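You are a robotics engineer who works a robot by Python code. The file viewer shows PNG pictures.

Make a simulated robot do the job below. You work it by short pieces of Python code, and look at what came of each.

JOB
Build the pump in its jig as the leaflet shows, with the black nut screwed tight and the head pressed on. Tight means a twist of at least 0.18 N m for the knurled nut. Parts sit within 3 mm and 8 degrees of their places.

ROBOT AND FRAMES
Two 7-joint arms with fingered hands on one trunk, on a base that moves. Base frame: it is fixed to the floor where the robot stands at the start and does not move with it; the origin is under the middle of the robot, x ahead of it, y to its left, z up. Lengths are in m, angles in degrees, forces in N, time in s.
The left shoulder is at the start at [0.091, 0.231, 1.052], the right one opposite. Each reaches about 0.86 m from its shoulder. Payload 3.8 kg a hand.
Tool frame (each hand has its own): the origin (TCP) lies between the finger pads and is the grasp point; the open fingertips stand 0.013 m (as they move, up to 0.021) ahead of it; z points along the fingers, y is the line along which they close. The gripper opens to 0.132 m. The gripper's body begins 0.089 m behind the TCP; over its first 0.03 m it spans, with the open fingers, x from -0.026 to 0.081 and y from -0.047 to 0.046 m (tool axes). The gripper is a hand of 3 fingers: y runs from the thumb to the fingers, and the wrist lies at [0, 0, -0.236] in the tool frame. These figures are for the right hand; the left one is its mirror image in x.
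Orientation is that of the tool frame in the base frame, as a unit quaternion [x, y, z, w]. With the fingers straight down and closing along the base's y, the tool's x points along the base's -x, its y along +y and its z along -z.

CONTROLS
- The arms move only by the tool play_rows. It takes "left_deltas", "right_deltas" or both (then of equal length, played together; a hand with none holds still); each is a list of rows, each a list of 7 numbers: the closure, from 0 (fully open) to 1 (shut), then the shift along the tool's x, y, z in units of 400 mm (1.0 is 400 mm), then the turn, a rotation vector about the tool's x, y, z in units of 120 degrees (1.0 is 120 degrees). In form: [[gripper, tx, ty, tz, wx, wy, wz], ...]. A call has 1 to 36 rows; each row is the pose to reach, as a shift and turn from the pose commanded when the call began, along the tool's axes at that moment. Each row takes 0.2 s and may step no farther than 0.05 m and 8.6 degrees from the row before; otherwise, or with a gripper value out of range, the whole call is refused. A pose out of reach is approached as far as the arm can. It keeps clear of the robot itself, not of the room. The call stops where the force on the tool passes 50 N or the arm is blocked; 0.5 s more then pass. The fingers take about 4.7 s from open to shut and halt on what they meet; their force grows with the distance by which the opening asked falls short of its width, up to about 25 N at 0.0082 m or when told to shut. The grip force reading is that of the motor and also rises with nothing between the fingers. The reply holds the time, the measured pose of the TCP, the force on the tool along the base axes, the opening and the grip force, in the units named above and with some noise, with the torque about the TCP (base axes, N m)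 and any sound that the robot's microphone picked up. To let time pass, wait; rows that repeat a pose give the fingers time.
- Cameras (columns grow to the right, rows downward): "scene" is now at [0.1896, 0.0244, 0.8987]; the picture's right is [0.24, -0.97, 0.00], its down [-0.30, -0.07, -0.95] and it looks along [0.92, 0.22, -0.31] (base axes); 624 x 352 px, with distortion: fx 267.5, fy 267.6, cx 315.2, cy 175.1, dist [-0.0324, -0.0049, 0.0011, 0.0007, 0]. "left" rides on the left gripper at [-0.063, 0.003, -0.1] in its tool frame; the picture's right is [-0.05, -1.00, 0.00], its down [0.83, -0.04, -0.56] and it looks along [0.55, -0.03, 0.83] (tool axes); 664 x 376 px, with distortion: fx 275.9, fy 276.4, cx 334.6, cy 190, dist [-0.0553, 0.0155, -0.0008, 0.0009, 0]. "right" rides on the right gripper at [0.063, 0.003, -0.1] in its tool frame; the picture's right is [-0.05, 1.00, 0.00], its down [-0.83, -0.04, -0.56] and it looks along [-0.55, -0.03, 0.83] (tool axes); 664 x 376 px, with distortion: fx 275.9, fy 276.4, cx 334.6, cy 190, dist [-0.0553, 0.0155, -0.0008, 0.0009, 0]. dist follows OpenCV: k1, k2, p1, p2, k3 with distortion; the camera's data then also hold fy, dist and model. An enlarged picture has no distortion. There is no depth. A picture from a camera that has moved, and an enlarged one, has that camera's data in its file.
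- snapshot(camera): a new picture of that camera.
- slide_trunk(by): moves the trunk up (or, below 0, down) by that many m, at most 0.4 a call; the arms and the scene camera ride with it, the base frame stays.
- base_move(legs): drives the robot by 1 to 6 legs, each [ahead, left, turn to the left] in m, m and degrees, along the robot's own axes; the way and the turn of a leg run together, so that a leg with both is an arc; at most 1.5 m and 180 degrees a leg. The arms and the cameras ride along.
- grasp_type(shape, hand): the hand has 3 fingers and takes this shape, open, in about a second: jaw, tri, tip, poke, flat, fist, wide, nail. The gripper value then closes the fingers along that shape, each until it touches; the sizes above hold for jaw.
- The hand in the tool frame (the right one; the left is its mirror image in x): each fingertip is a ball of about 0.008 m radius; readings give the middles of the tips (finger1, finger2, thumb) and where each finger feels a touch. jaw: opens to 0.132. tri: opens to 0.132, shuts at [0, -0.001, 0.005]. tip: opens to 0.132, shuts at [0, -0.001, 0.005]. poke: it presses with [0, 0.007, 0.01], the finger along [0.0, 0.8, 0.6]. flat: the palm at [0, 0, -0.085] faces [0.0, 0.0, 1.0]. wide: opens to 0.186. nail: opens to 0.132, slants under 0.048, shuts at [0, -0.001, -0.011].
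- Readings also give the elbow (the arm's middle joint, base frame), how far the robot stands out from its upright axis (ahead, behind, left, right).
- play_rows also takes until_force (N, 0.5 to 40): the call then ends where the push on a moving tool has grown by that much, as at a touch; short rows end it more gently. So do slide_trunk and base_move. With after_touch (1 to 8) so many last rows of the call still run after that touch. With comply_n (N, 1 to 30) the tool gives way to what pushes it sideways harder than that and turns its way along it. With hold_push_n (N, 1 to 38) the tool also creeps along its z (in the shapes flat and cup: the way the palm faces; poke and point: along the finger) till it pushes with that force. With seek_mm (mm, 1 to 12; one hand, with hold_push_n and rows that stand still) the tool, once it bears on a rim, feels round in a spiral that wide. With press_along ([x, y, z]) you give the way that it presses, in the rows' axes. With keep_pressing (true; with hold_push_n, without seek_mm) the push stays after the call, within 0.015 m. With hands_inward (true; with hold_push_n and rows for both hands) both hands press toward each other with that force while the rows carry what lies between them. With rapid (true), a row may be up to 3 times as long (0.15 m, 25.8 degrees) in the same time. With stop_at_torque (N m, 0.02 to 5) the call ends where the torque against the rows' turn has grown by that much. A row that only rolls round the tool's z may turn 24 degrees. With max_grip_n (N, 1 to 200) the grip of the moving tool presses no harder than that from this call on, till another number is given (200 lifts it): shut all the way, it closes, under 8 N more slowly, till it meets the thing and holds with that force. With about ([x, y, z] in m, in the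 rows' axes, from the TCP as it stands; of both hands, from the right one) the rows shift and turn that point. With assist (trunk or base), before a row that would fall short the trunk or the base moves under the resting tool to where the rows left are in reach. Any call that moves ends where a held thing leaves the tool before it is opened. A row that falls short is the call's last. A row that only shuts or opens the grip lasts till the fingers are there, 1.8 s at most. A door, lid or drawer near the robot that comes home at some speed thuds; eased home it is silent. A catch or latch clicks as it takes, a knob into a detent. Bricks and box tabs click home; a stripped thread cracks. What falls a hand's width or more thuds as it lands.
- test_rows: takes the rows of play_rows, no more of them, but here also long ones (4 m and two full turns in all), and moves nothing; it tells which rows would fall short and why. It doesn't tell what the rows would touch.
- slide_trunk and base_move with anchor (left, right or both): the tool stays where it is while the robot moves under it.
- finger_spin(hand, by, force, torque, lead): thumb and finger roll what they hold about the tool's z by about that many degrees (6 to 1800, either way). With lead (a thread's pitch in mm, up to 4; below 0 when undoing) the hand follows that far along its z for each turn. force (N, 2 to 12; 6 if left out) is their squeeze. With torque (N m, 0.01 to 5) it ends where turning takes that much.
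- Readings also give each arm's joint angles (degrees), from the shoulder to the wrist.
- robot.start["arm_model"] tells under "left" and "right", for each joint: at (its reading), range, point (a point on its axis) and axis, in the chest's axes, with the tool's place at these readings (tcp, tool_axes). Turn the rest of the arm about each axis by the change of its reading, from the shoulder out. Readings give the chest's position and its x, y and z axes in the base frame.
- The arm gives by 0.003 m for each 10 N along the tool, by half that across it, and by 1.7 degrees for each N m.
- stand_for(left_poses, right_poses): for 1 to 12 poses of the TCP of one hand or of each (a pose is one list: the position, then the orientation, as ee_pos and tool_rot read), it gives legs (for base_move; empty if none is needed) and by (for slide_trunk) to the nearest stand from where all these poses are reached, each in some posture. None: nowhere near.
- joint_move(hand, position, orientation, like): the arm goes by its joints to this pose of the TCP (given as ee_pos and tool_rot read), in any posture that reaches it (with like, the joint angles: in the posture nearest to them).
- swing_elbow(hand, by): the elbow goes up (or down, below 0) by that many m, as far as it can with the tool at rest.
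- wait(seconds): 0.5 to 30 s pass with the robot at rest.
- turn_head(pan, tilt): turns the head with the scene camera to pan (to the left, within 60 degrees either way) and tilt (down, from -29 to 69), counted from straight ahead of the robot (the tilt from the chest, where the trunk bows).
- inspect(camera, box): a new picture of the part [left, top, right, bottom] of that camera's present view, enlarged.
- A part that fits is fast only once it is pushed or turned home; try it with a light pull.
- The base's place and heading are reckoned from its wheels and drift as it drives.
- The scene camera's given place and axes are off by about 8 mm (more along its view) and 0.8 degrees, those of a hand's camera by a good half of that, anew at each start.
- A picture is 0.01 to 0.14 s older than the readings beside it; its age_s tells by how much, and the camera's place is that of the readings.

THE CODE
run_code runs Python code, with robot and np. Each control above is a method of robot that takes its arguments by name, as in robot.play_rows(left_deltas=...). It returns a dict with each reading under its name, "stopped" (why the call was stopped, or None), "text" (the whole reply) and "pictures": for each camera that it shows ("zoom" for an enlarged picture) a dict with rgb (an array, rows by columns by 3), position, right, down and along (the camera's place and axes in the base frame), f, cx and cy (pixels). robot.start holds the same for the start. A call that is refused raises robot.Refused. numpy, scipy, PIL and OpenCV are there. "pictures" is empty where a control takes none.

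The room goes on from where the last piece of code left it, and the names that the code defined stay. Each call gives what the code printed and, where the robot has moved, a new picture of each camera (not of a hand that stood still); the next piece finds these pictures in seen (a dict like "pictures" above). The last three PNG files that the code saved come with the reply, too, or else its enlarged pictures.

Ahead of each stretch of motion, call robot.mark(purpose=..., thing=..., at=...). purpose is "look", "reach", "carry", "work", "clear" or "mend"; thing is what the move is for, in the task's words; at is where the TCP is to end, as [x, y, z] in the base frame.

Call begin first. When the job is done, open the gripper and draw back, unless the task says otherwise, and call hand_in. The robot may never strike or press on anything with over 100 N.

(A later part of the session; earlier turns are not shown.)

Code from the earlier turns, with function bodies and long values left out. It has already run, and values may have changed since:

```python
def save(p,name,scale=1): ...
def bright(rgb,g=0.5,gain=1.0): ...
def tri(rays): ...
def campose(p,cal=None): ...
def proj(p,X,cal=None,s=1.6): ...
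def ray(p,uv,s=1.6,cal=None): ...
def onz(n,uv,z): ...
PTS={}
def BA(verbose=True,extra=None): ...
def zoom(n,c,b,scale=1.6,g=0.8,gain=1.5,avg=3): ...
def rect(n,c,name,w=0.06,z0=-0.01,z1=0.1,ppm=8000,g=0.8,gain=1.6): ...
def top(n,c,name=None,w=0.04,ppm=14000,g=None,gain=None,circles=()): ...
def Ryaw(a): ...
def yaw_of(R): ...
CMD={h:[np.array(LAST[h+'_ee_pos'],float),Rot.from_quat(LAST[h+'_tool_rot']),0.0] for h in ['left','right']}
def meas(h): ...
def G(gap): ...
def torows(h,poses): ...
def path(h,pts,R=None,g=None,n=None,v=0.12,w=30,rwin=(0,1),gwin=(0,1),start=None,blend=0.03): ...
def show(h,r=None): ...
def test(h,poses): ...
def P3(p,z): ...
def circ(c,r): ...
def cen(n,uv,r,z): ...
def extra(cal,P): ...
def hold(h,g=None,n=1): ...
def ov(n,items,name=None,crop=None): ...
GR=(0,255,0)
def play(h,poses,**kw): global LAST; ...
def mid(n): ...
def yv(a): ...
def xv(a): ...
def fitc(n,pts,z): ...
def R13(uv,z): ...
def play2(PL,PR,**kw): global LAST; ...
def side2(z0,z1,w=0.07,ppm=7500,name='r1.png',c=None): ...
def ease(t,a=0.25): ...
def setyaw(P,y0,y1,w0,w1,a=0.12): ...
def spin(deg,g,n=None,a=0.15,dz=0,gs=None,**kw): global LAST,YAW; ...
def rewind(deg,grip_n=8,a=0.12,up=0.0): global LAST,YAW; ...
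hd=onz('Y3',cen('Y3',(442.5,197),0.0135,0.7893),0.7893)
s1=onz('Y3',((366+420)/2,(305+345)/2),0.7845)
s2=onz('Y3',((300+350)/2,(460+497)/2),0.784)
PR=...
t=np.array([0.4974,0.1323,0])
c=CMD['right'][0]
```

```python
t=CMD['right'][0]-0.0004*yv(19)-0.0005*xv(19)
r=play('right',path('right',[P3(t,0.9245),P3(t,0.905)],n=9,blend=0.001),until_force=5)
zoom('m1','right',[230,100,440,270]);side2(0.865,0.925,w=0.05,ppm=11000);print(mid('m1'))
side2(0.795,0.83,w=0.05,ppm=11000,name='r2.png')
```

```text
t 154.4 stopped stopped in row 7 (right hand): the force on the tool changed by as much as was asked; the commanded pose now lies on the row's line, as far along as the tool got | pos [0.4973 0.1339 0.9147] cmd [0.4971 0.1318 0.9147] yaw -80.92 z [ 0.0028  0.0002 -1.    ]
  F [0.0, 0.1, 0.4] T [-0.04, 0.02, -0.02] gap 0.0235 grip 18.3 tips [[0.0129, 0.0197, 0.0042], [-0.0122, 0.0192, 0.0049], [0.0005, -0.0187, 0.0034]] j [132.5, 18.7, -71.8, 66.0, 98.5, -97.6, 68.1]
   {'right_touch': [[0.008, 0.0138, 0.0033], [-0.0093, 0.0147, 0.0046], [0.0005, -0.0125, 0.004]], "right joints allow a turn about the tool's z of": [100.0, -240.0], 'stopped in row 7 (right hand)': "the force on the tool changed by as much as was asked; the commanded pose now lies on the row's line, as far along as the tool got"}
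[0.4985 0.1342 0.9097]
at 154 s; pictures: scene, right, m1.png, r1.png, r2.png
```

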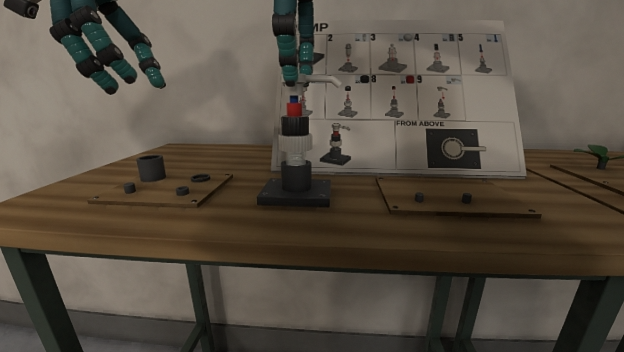

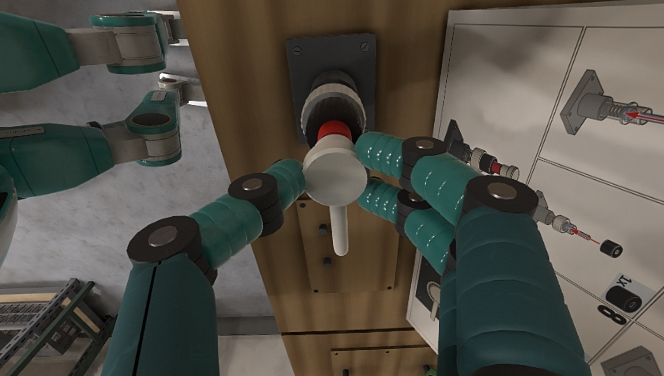

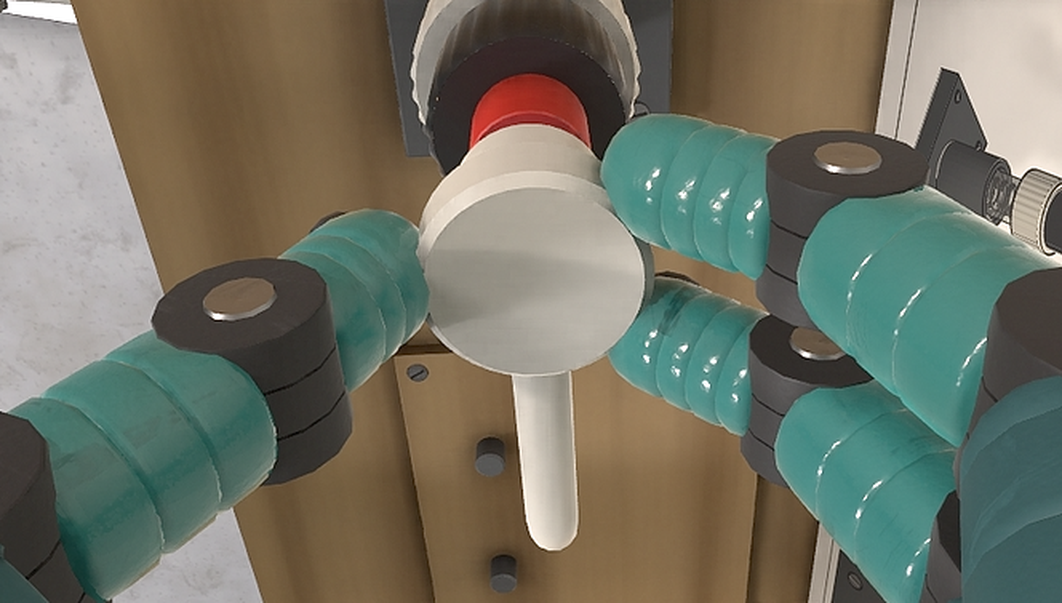

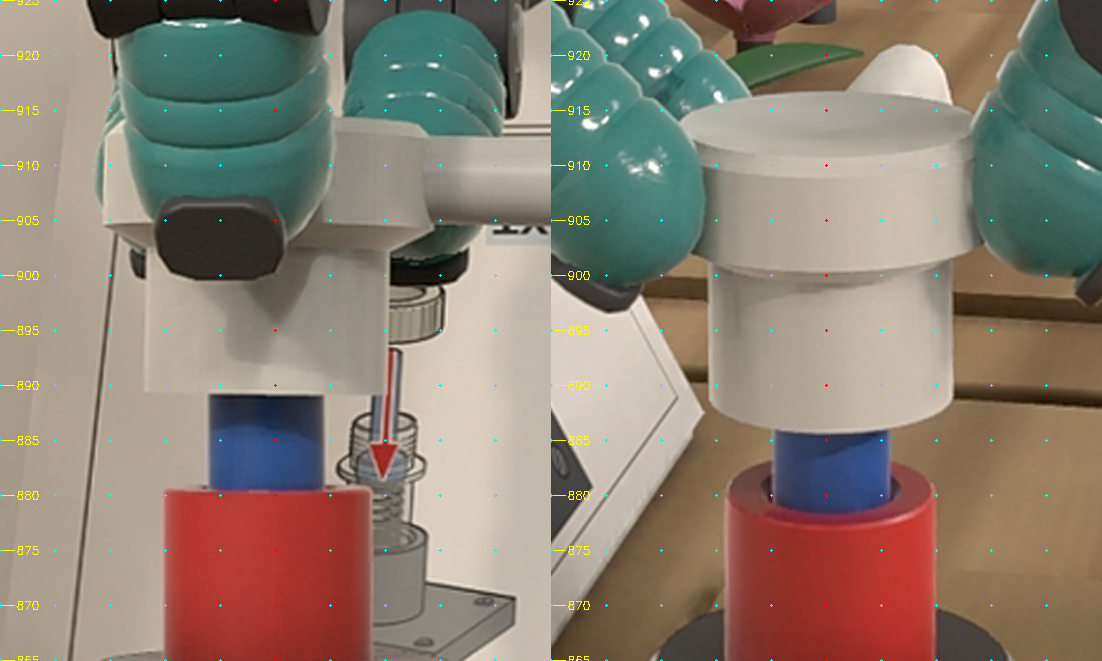

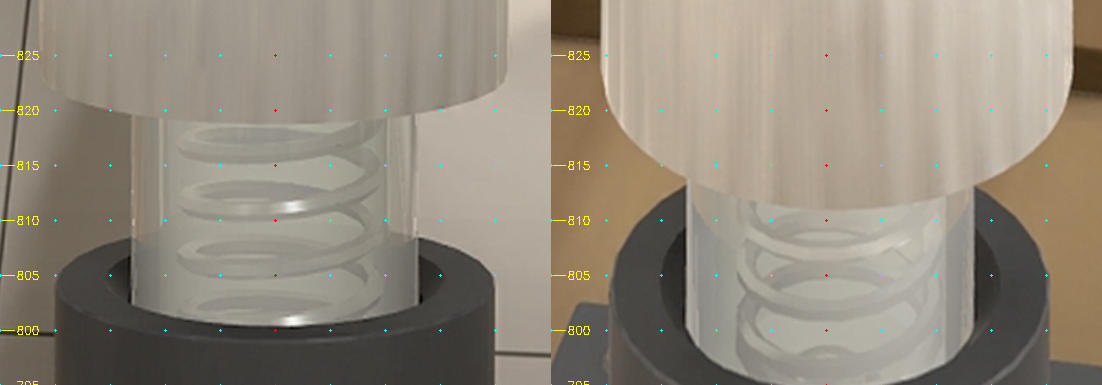

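```python
robot.mark(purpose='work',thing='head',at=[0.4971,0.1318,0.906])
c=CMD['right'][0]
r=play('right',path('right',[c-[0,0.0003,0.017]],n=10),until_force=24,max_grip_n=200)
zoom('m1','right',[230,100,440,270]);side2(0.865,0.925,w=0.05,ppm=11000);print(mid('m1'))
side2(0.795,0.83,w=0.05,ppm=11000,name='r2.png')
```

```text
t 156.6 stopped None | pos [0.4985 0.1324 0.9055] cmd [0.4971 0.1315 0.8977] yaw -80.92 z [ 0.0095  0.005  -0.9999]
  F [-0.4, -1.5, 14.0] T [-0.04, -0.04, -0.03] gap 0.0236 grip 24.9 tips [[0.012, 0.0175, 0.0051], [-0.0125, 0.0181, 0.0042], [0.0004, -0.0178, 0.0023]] j [131.4, 18.9, -72.0, 67.0, 97.6, -96.6, 68.5]
   {'right_touch': [[0.0089, 0.0132, 0.004], [-0.0095, 0.014, 0.0043], [-0.0005, -0.0136, 0.0024]], "right joints allow a turn about the tool's z of": [100.0, -240.0], 'heard': 'snap'}
[0.4987 0.1334 0.9016]
at 157 s; pictures: scene, right, m1.png, r1.png, r2.png
```

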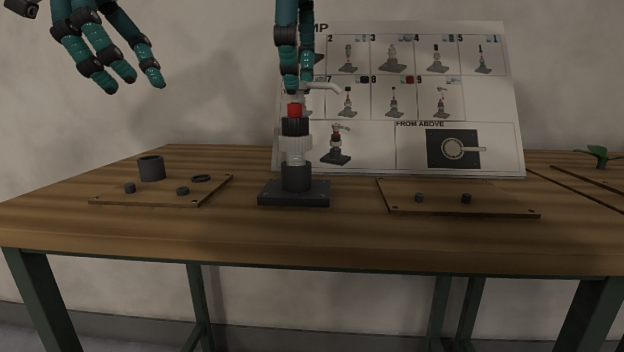

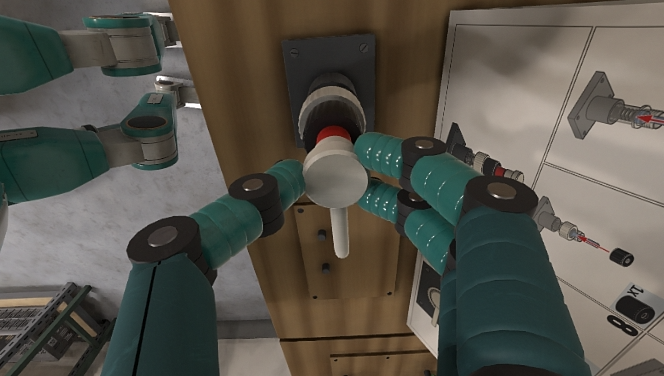

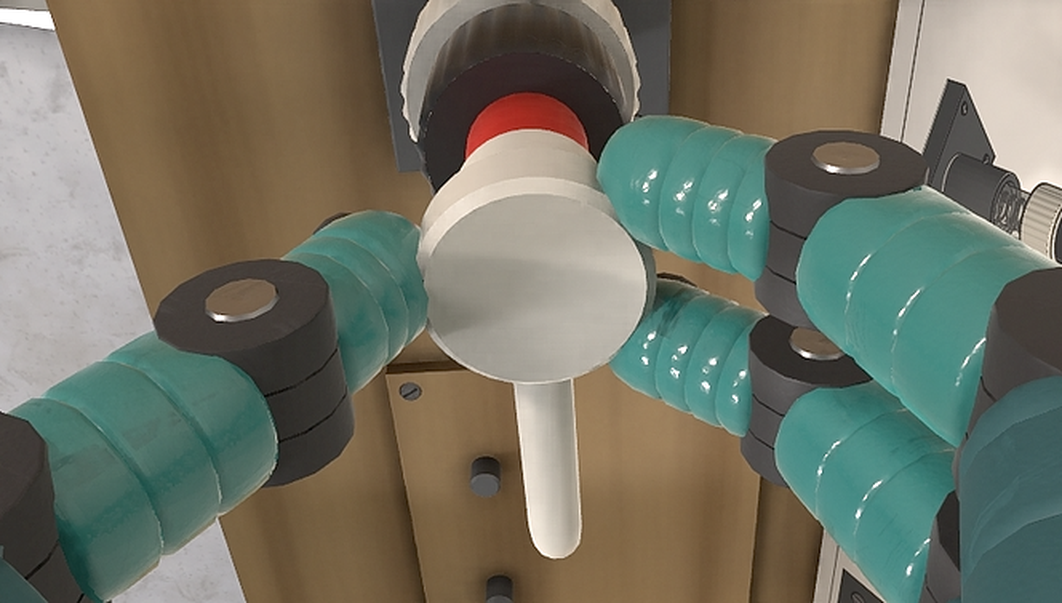

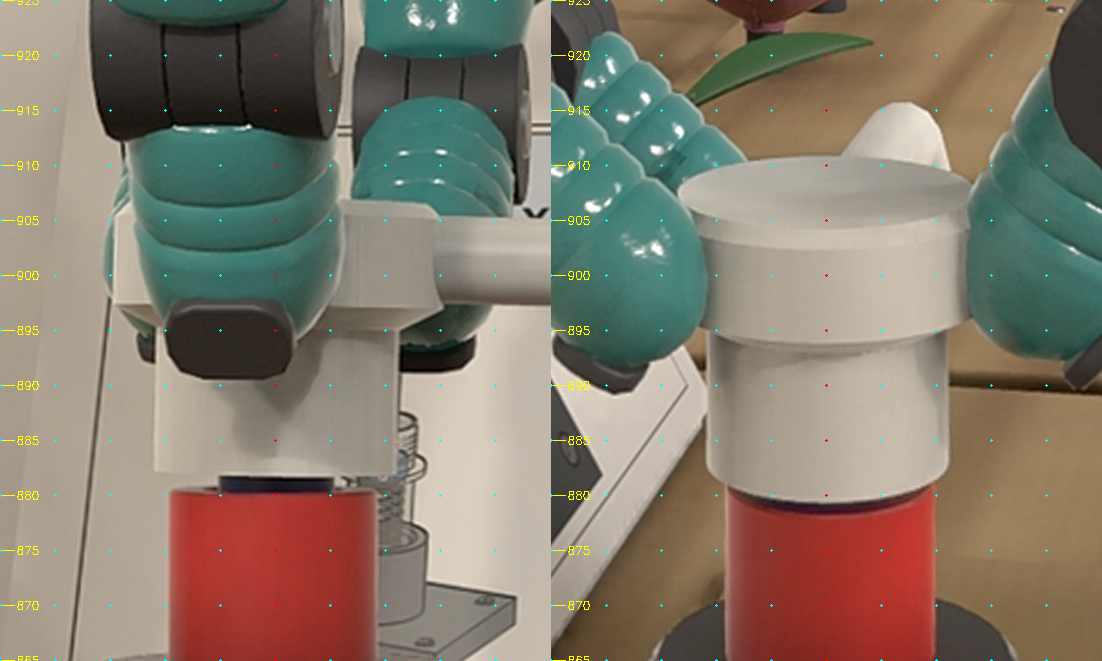

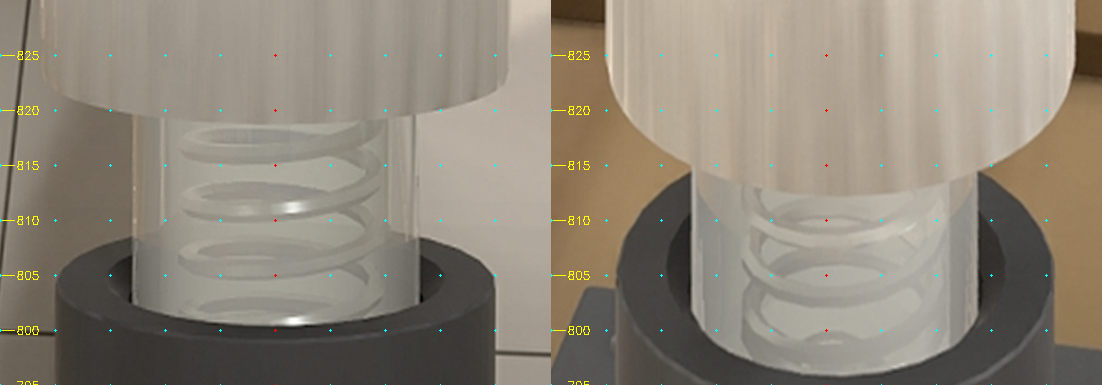

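```python
c=CMD['right'][0]
r=play('right',path('right',[c-[0.0003,-0.0002,0.003]],n=3))
side2(0.865,0.925,w=0.05,ppm=11000)
```

```text
t 157.4 stopped None | pos [0.4975 0.1332 0.9059] cmd [0.4968 0.1317 0.8947] yaw -81.08 z [ 0.0124  0.0052 -0.9999]
  F [-0.1, -0.3, 18.4] T [-0.03, -0.04, 0.01] gap 0.0245 grip 25.2 tips [[0.012, 0.0175, 0.0051], [-0.0119, 0.0175, 0.0038], [0.0004, -0.0178, 0.0023]] j [131.4, 18.8, -71.9, 67.0, 97.4, -96.5, 68.7]
   {'right_touch': [[0.0096, 0.0132, 0.0047], [-0.0093, 0.0139, 0.0045], [-0.0005, -0.0133, 0.0036]], "right joints allow a turn about the tool's z of": [100.0, -240.0]}
at 157 s; pictures: scene, r1.png
```

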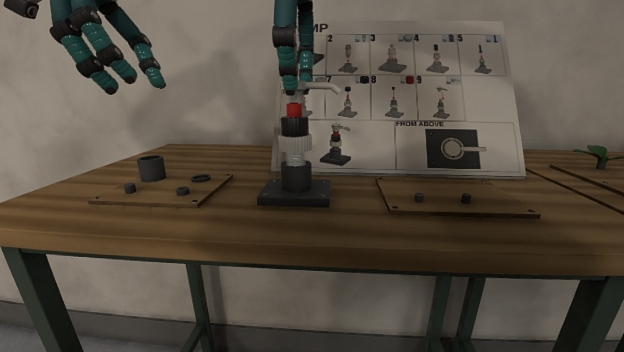

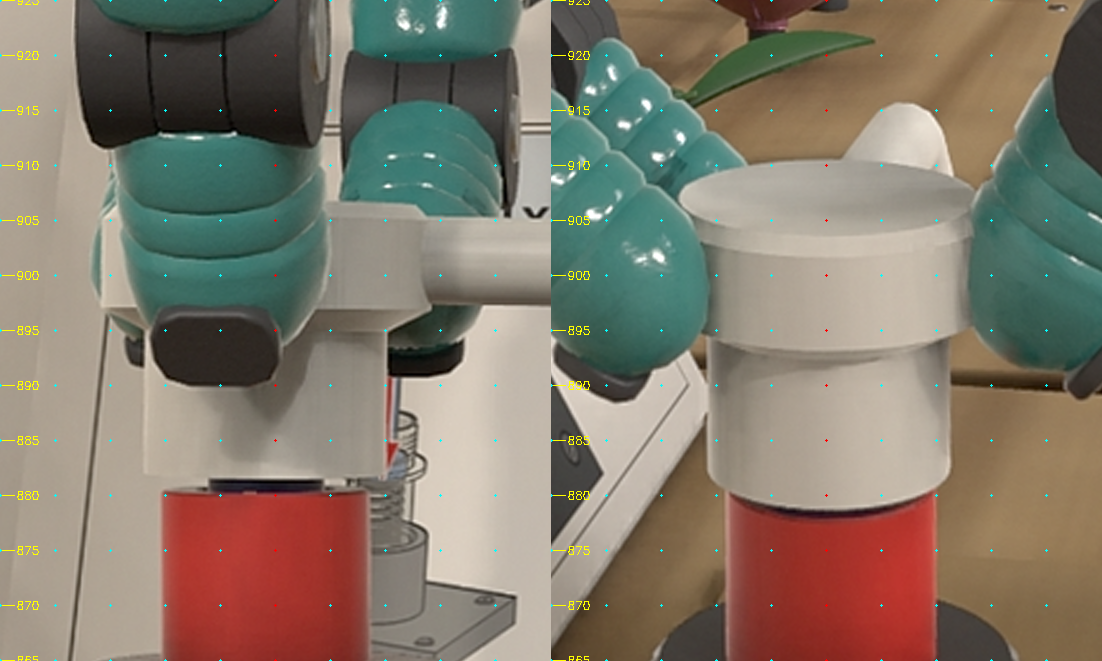

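```python
robot.mark(purpose='work',thing='head',at=[0.497,0.1317,0.909])
r=play('right',path('right',[[0.4972,0.1317,0.9090]],n=5),max_grip_n=10)
side2(0.80,0.925,w=0.06,ppm=7000)
```

```text
t 158.9 stopped None | pos [0.4982 0.1317 0.9101] cmd [0.4972 0.1317 0.909 ] yaw -80.92 z [ 0.0028  0.0002 -1.    ]
  F [-0.2, 0.4, -0.2] T [-0.01, -0.02, 0.03] gap 0.0235 grip 6.9 tips [[0.0121, 0.0192, 0.0051], [-0.0121, 0.0197, 0.0048], [0.0005, -0.0198, 0.004]] j [131.7, 18.7, -71.6, 66.4, 97.8, -97.4, 68.2]
   {'right_touch': [[0.0082, 0.0141, 0.005], [-0.0078, 0.0139, 0.0052], [-0.0004, -0.0125, 0.0038]], "right joints allow a turn about the tool's z of": [100.0, -240.0]}
at 159 s; pictures: scene, right, r1.png
```

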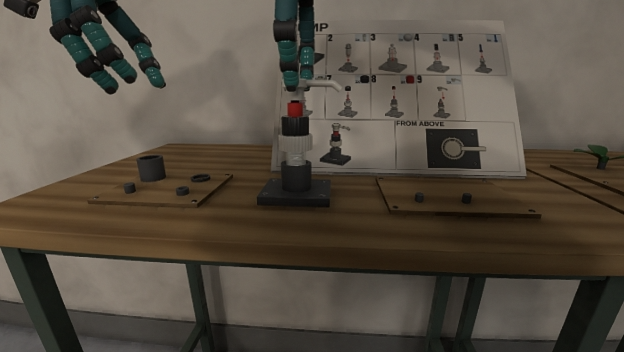

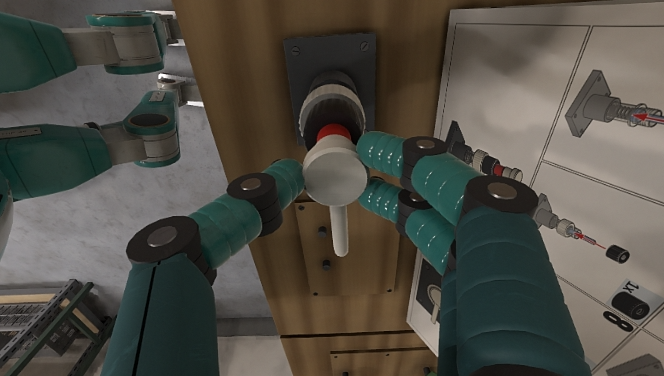

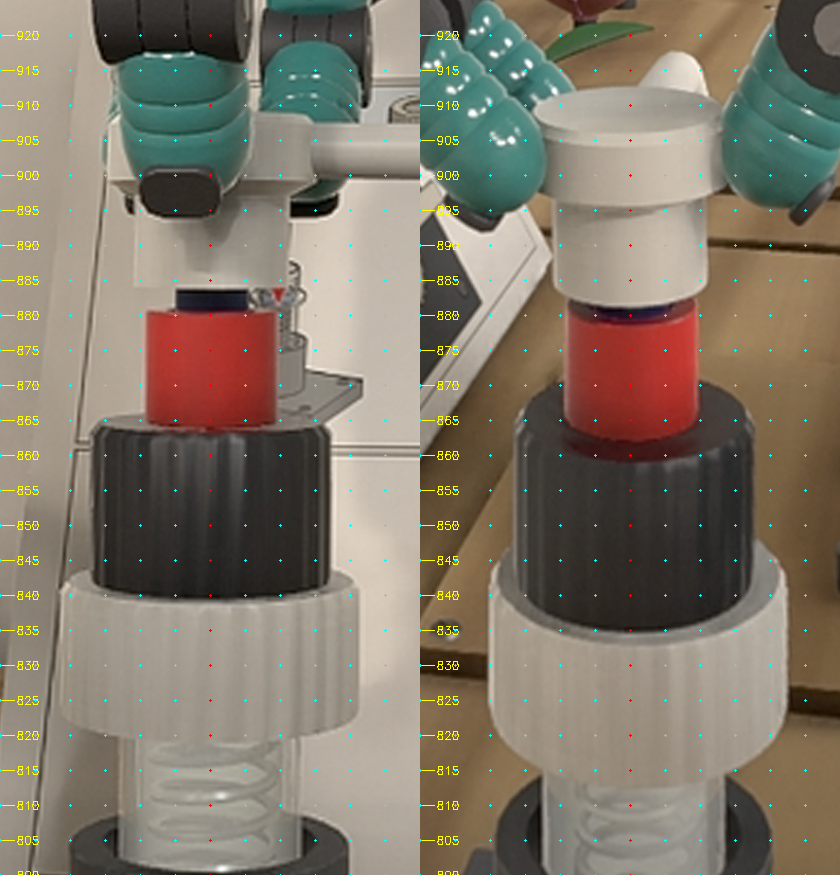

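```python
robot.mark(purpose='clear',thing='head',at=[0.44,-0.04,1.0])
r=play('right',hold('right',G(0.042)))
side2(0.80,0.925,w=0.06,ppm=7000);zoom('n1','right',[230,30,440,290])
```

```text
t 160.4 stopped None | pos [0.4982 0.1317 0.91  ] cmd [0.4972 0.1317 0.909 ] yaw -80.92 z [ 0.0028  0.0002 -1.    ]
  F [0.9, 0.2, 0.3] T [-0.02, 0.01, 0.04] gap 0.0422 grip 0.1 tips [[0.0113, 0.0292, 0.0047], [-0.012, 0.029, 0.0052], [-0.0001, -0.0302, 0.0036]] j [131.7, 18.7, -71.6, 66.4, 97.8, -97.4, 68.2]
   {'left_mean force': [0.0, -0.01, -0.04], 'right_mean force': [0.17, 0.01, -0.27], "right joints allow a turn about the tool's z of": [100.0, -240.0]}
at 160 s; pictures: scene, right, r1.png, n1.png
```

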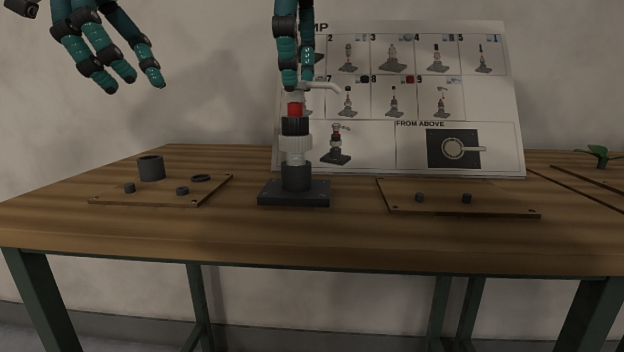

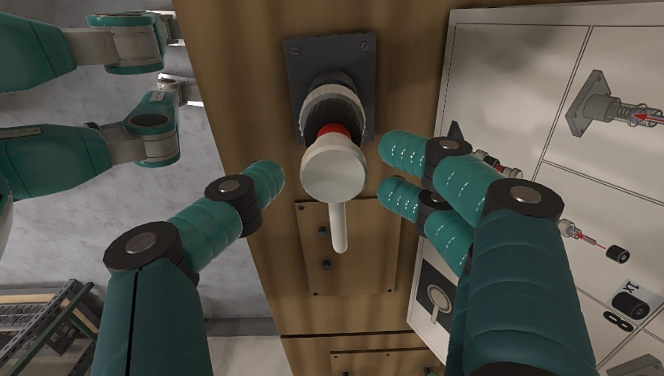

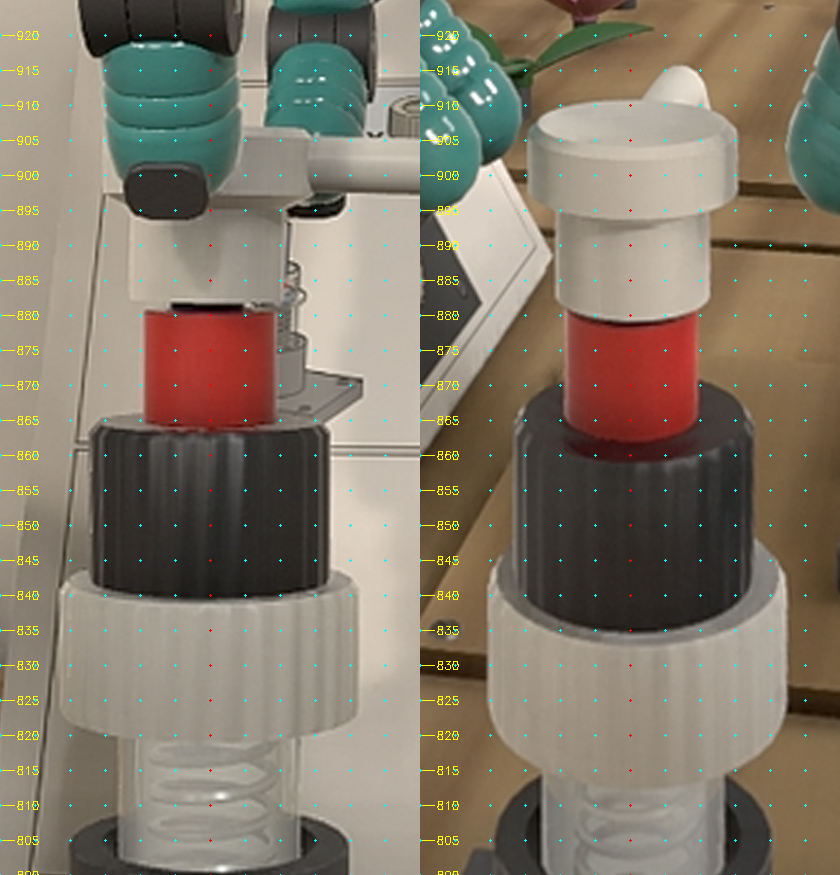

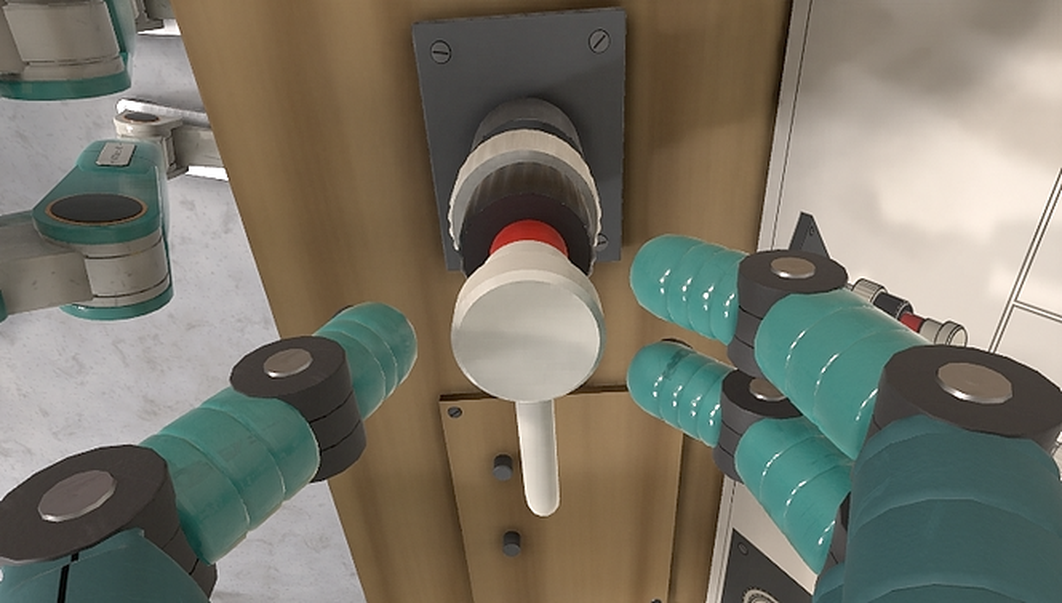

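```python
s1=onz('n1',(534.5,408),0.902);s2=onz('n1',(540.5,488),0.9015)
print('spout',np.degrees(np.arctan2(*(s2-s1)[[1,0]])),'jig long side -80.55')
c=CMD['right'][0]
robot.mark(purpose='clear',thing='head',at=[0.44,-0.05,0.98])
r=play('right',path('right',[P3(c,0.975),[0.44,-0.05,0.98]],None,0.0,n=17,blend=0.035))
zoom('z1','scene',[235,70,400,212]);zoom('z2','left',[270,120,400,300]);
```

```text
spout -80.59714047552657 jig long side -80.55
t 164.2 stopped None | pos [ 0.4389 -0.0497  0.9817] cmd [ 0.44 -0.05  0.98] yaw -80.92 z [ 0.0041  0.0017 -1.    ]
  F [0.4, 0.6, -0.3] T [0.01, 0.01, -0.01] gap 0.1315 grip 0.0 tips [[0.0127, 0.0746, 0.0052], [-0.0123, 0.0733, 0.0059], [0.0004, -0.0756, 0.0035]] j [130.2, 52.4, -63.9, 105.0, 110.1, -103.3, 76.6]
   {"right joints allow a turn about the tool's z of": [100.0, -250.0]}
at 164 s; pictures: scene, right, z1.png, z2.png
```

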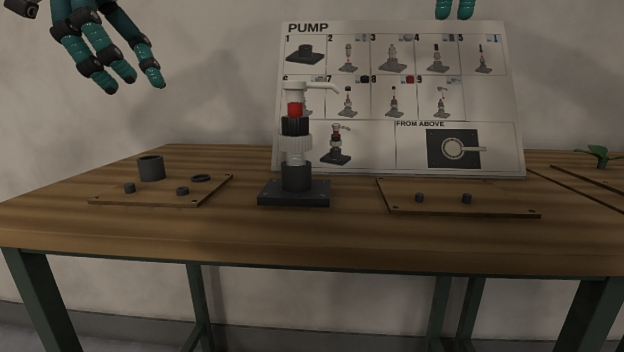

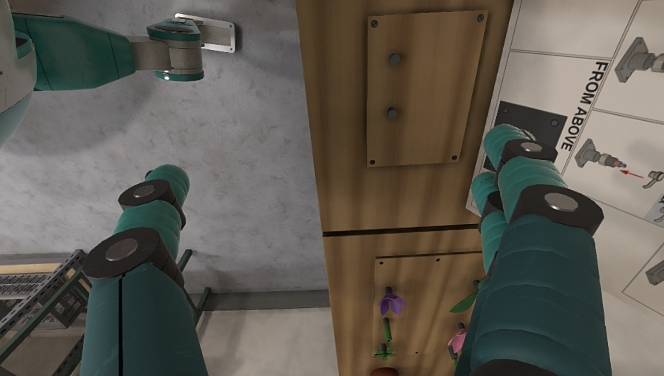

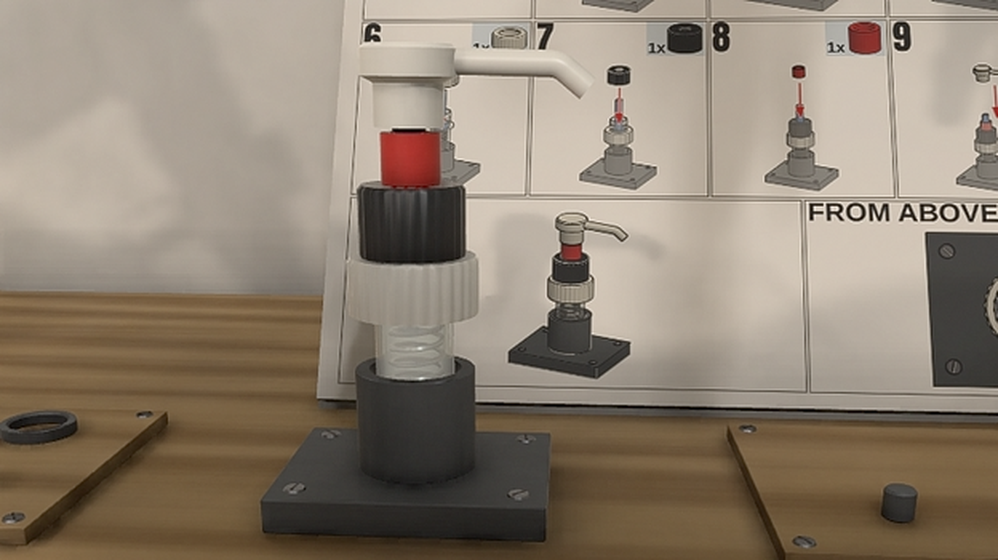

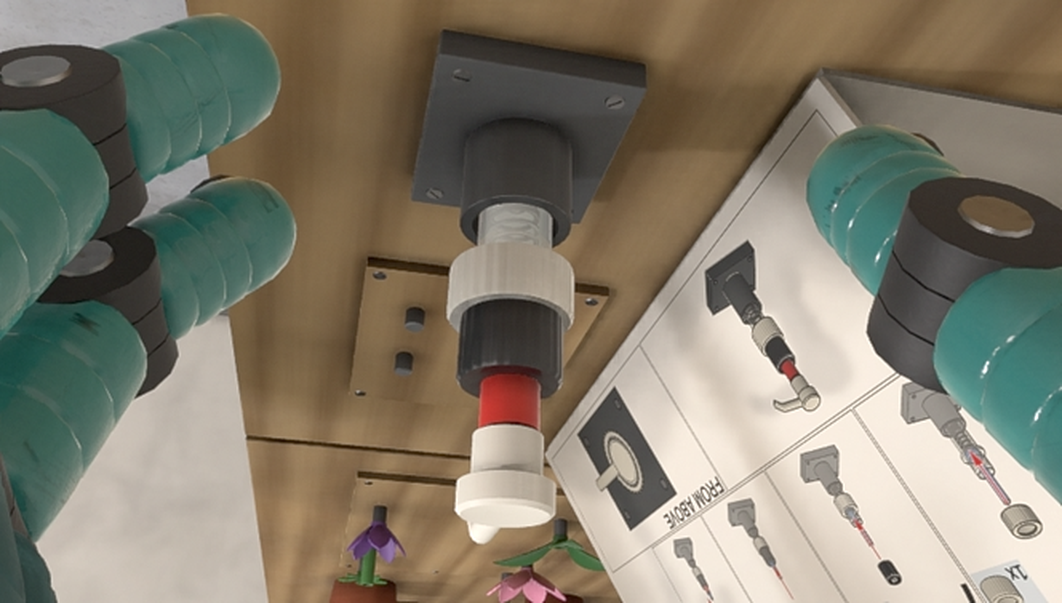

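Request:
hand_in()

```text
Handed in.
```

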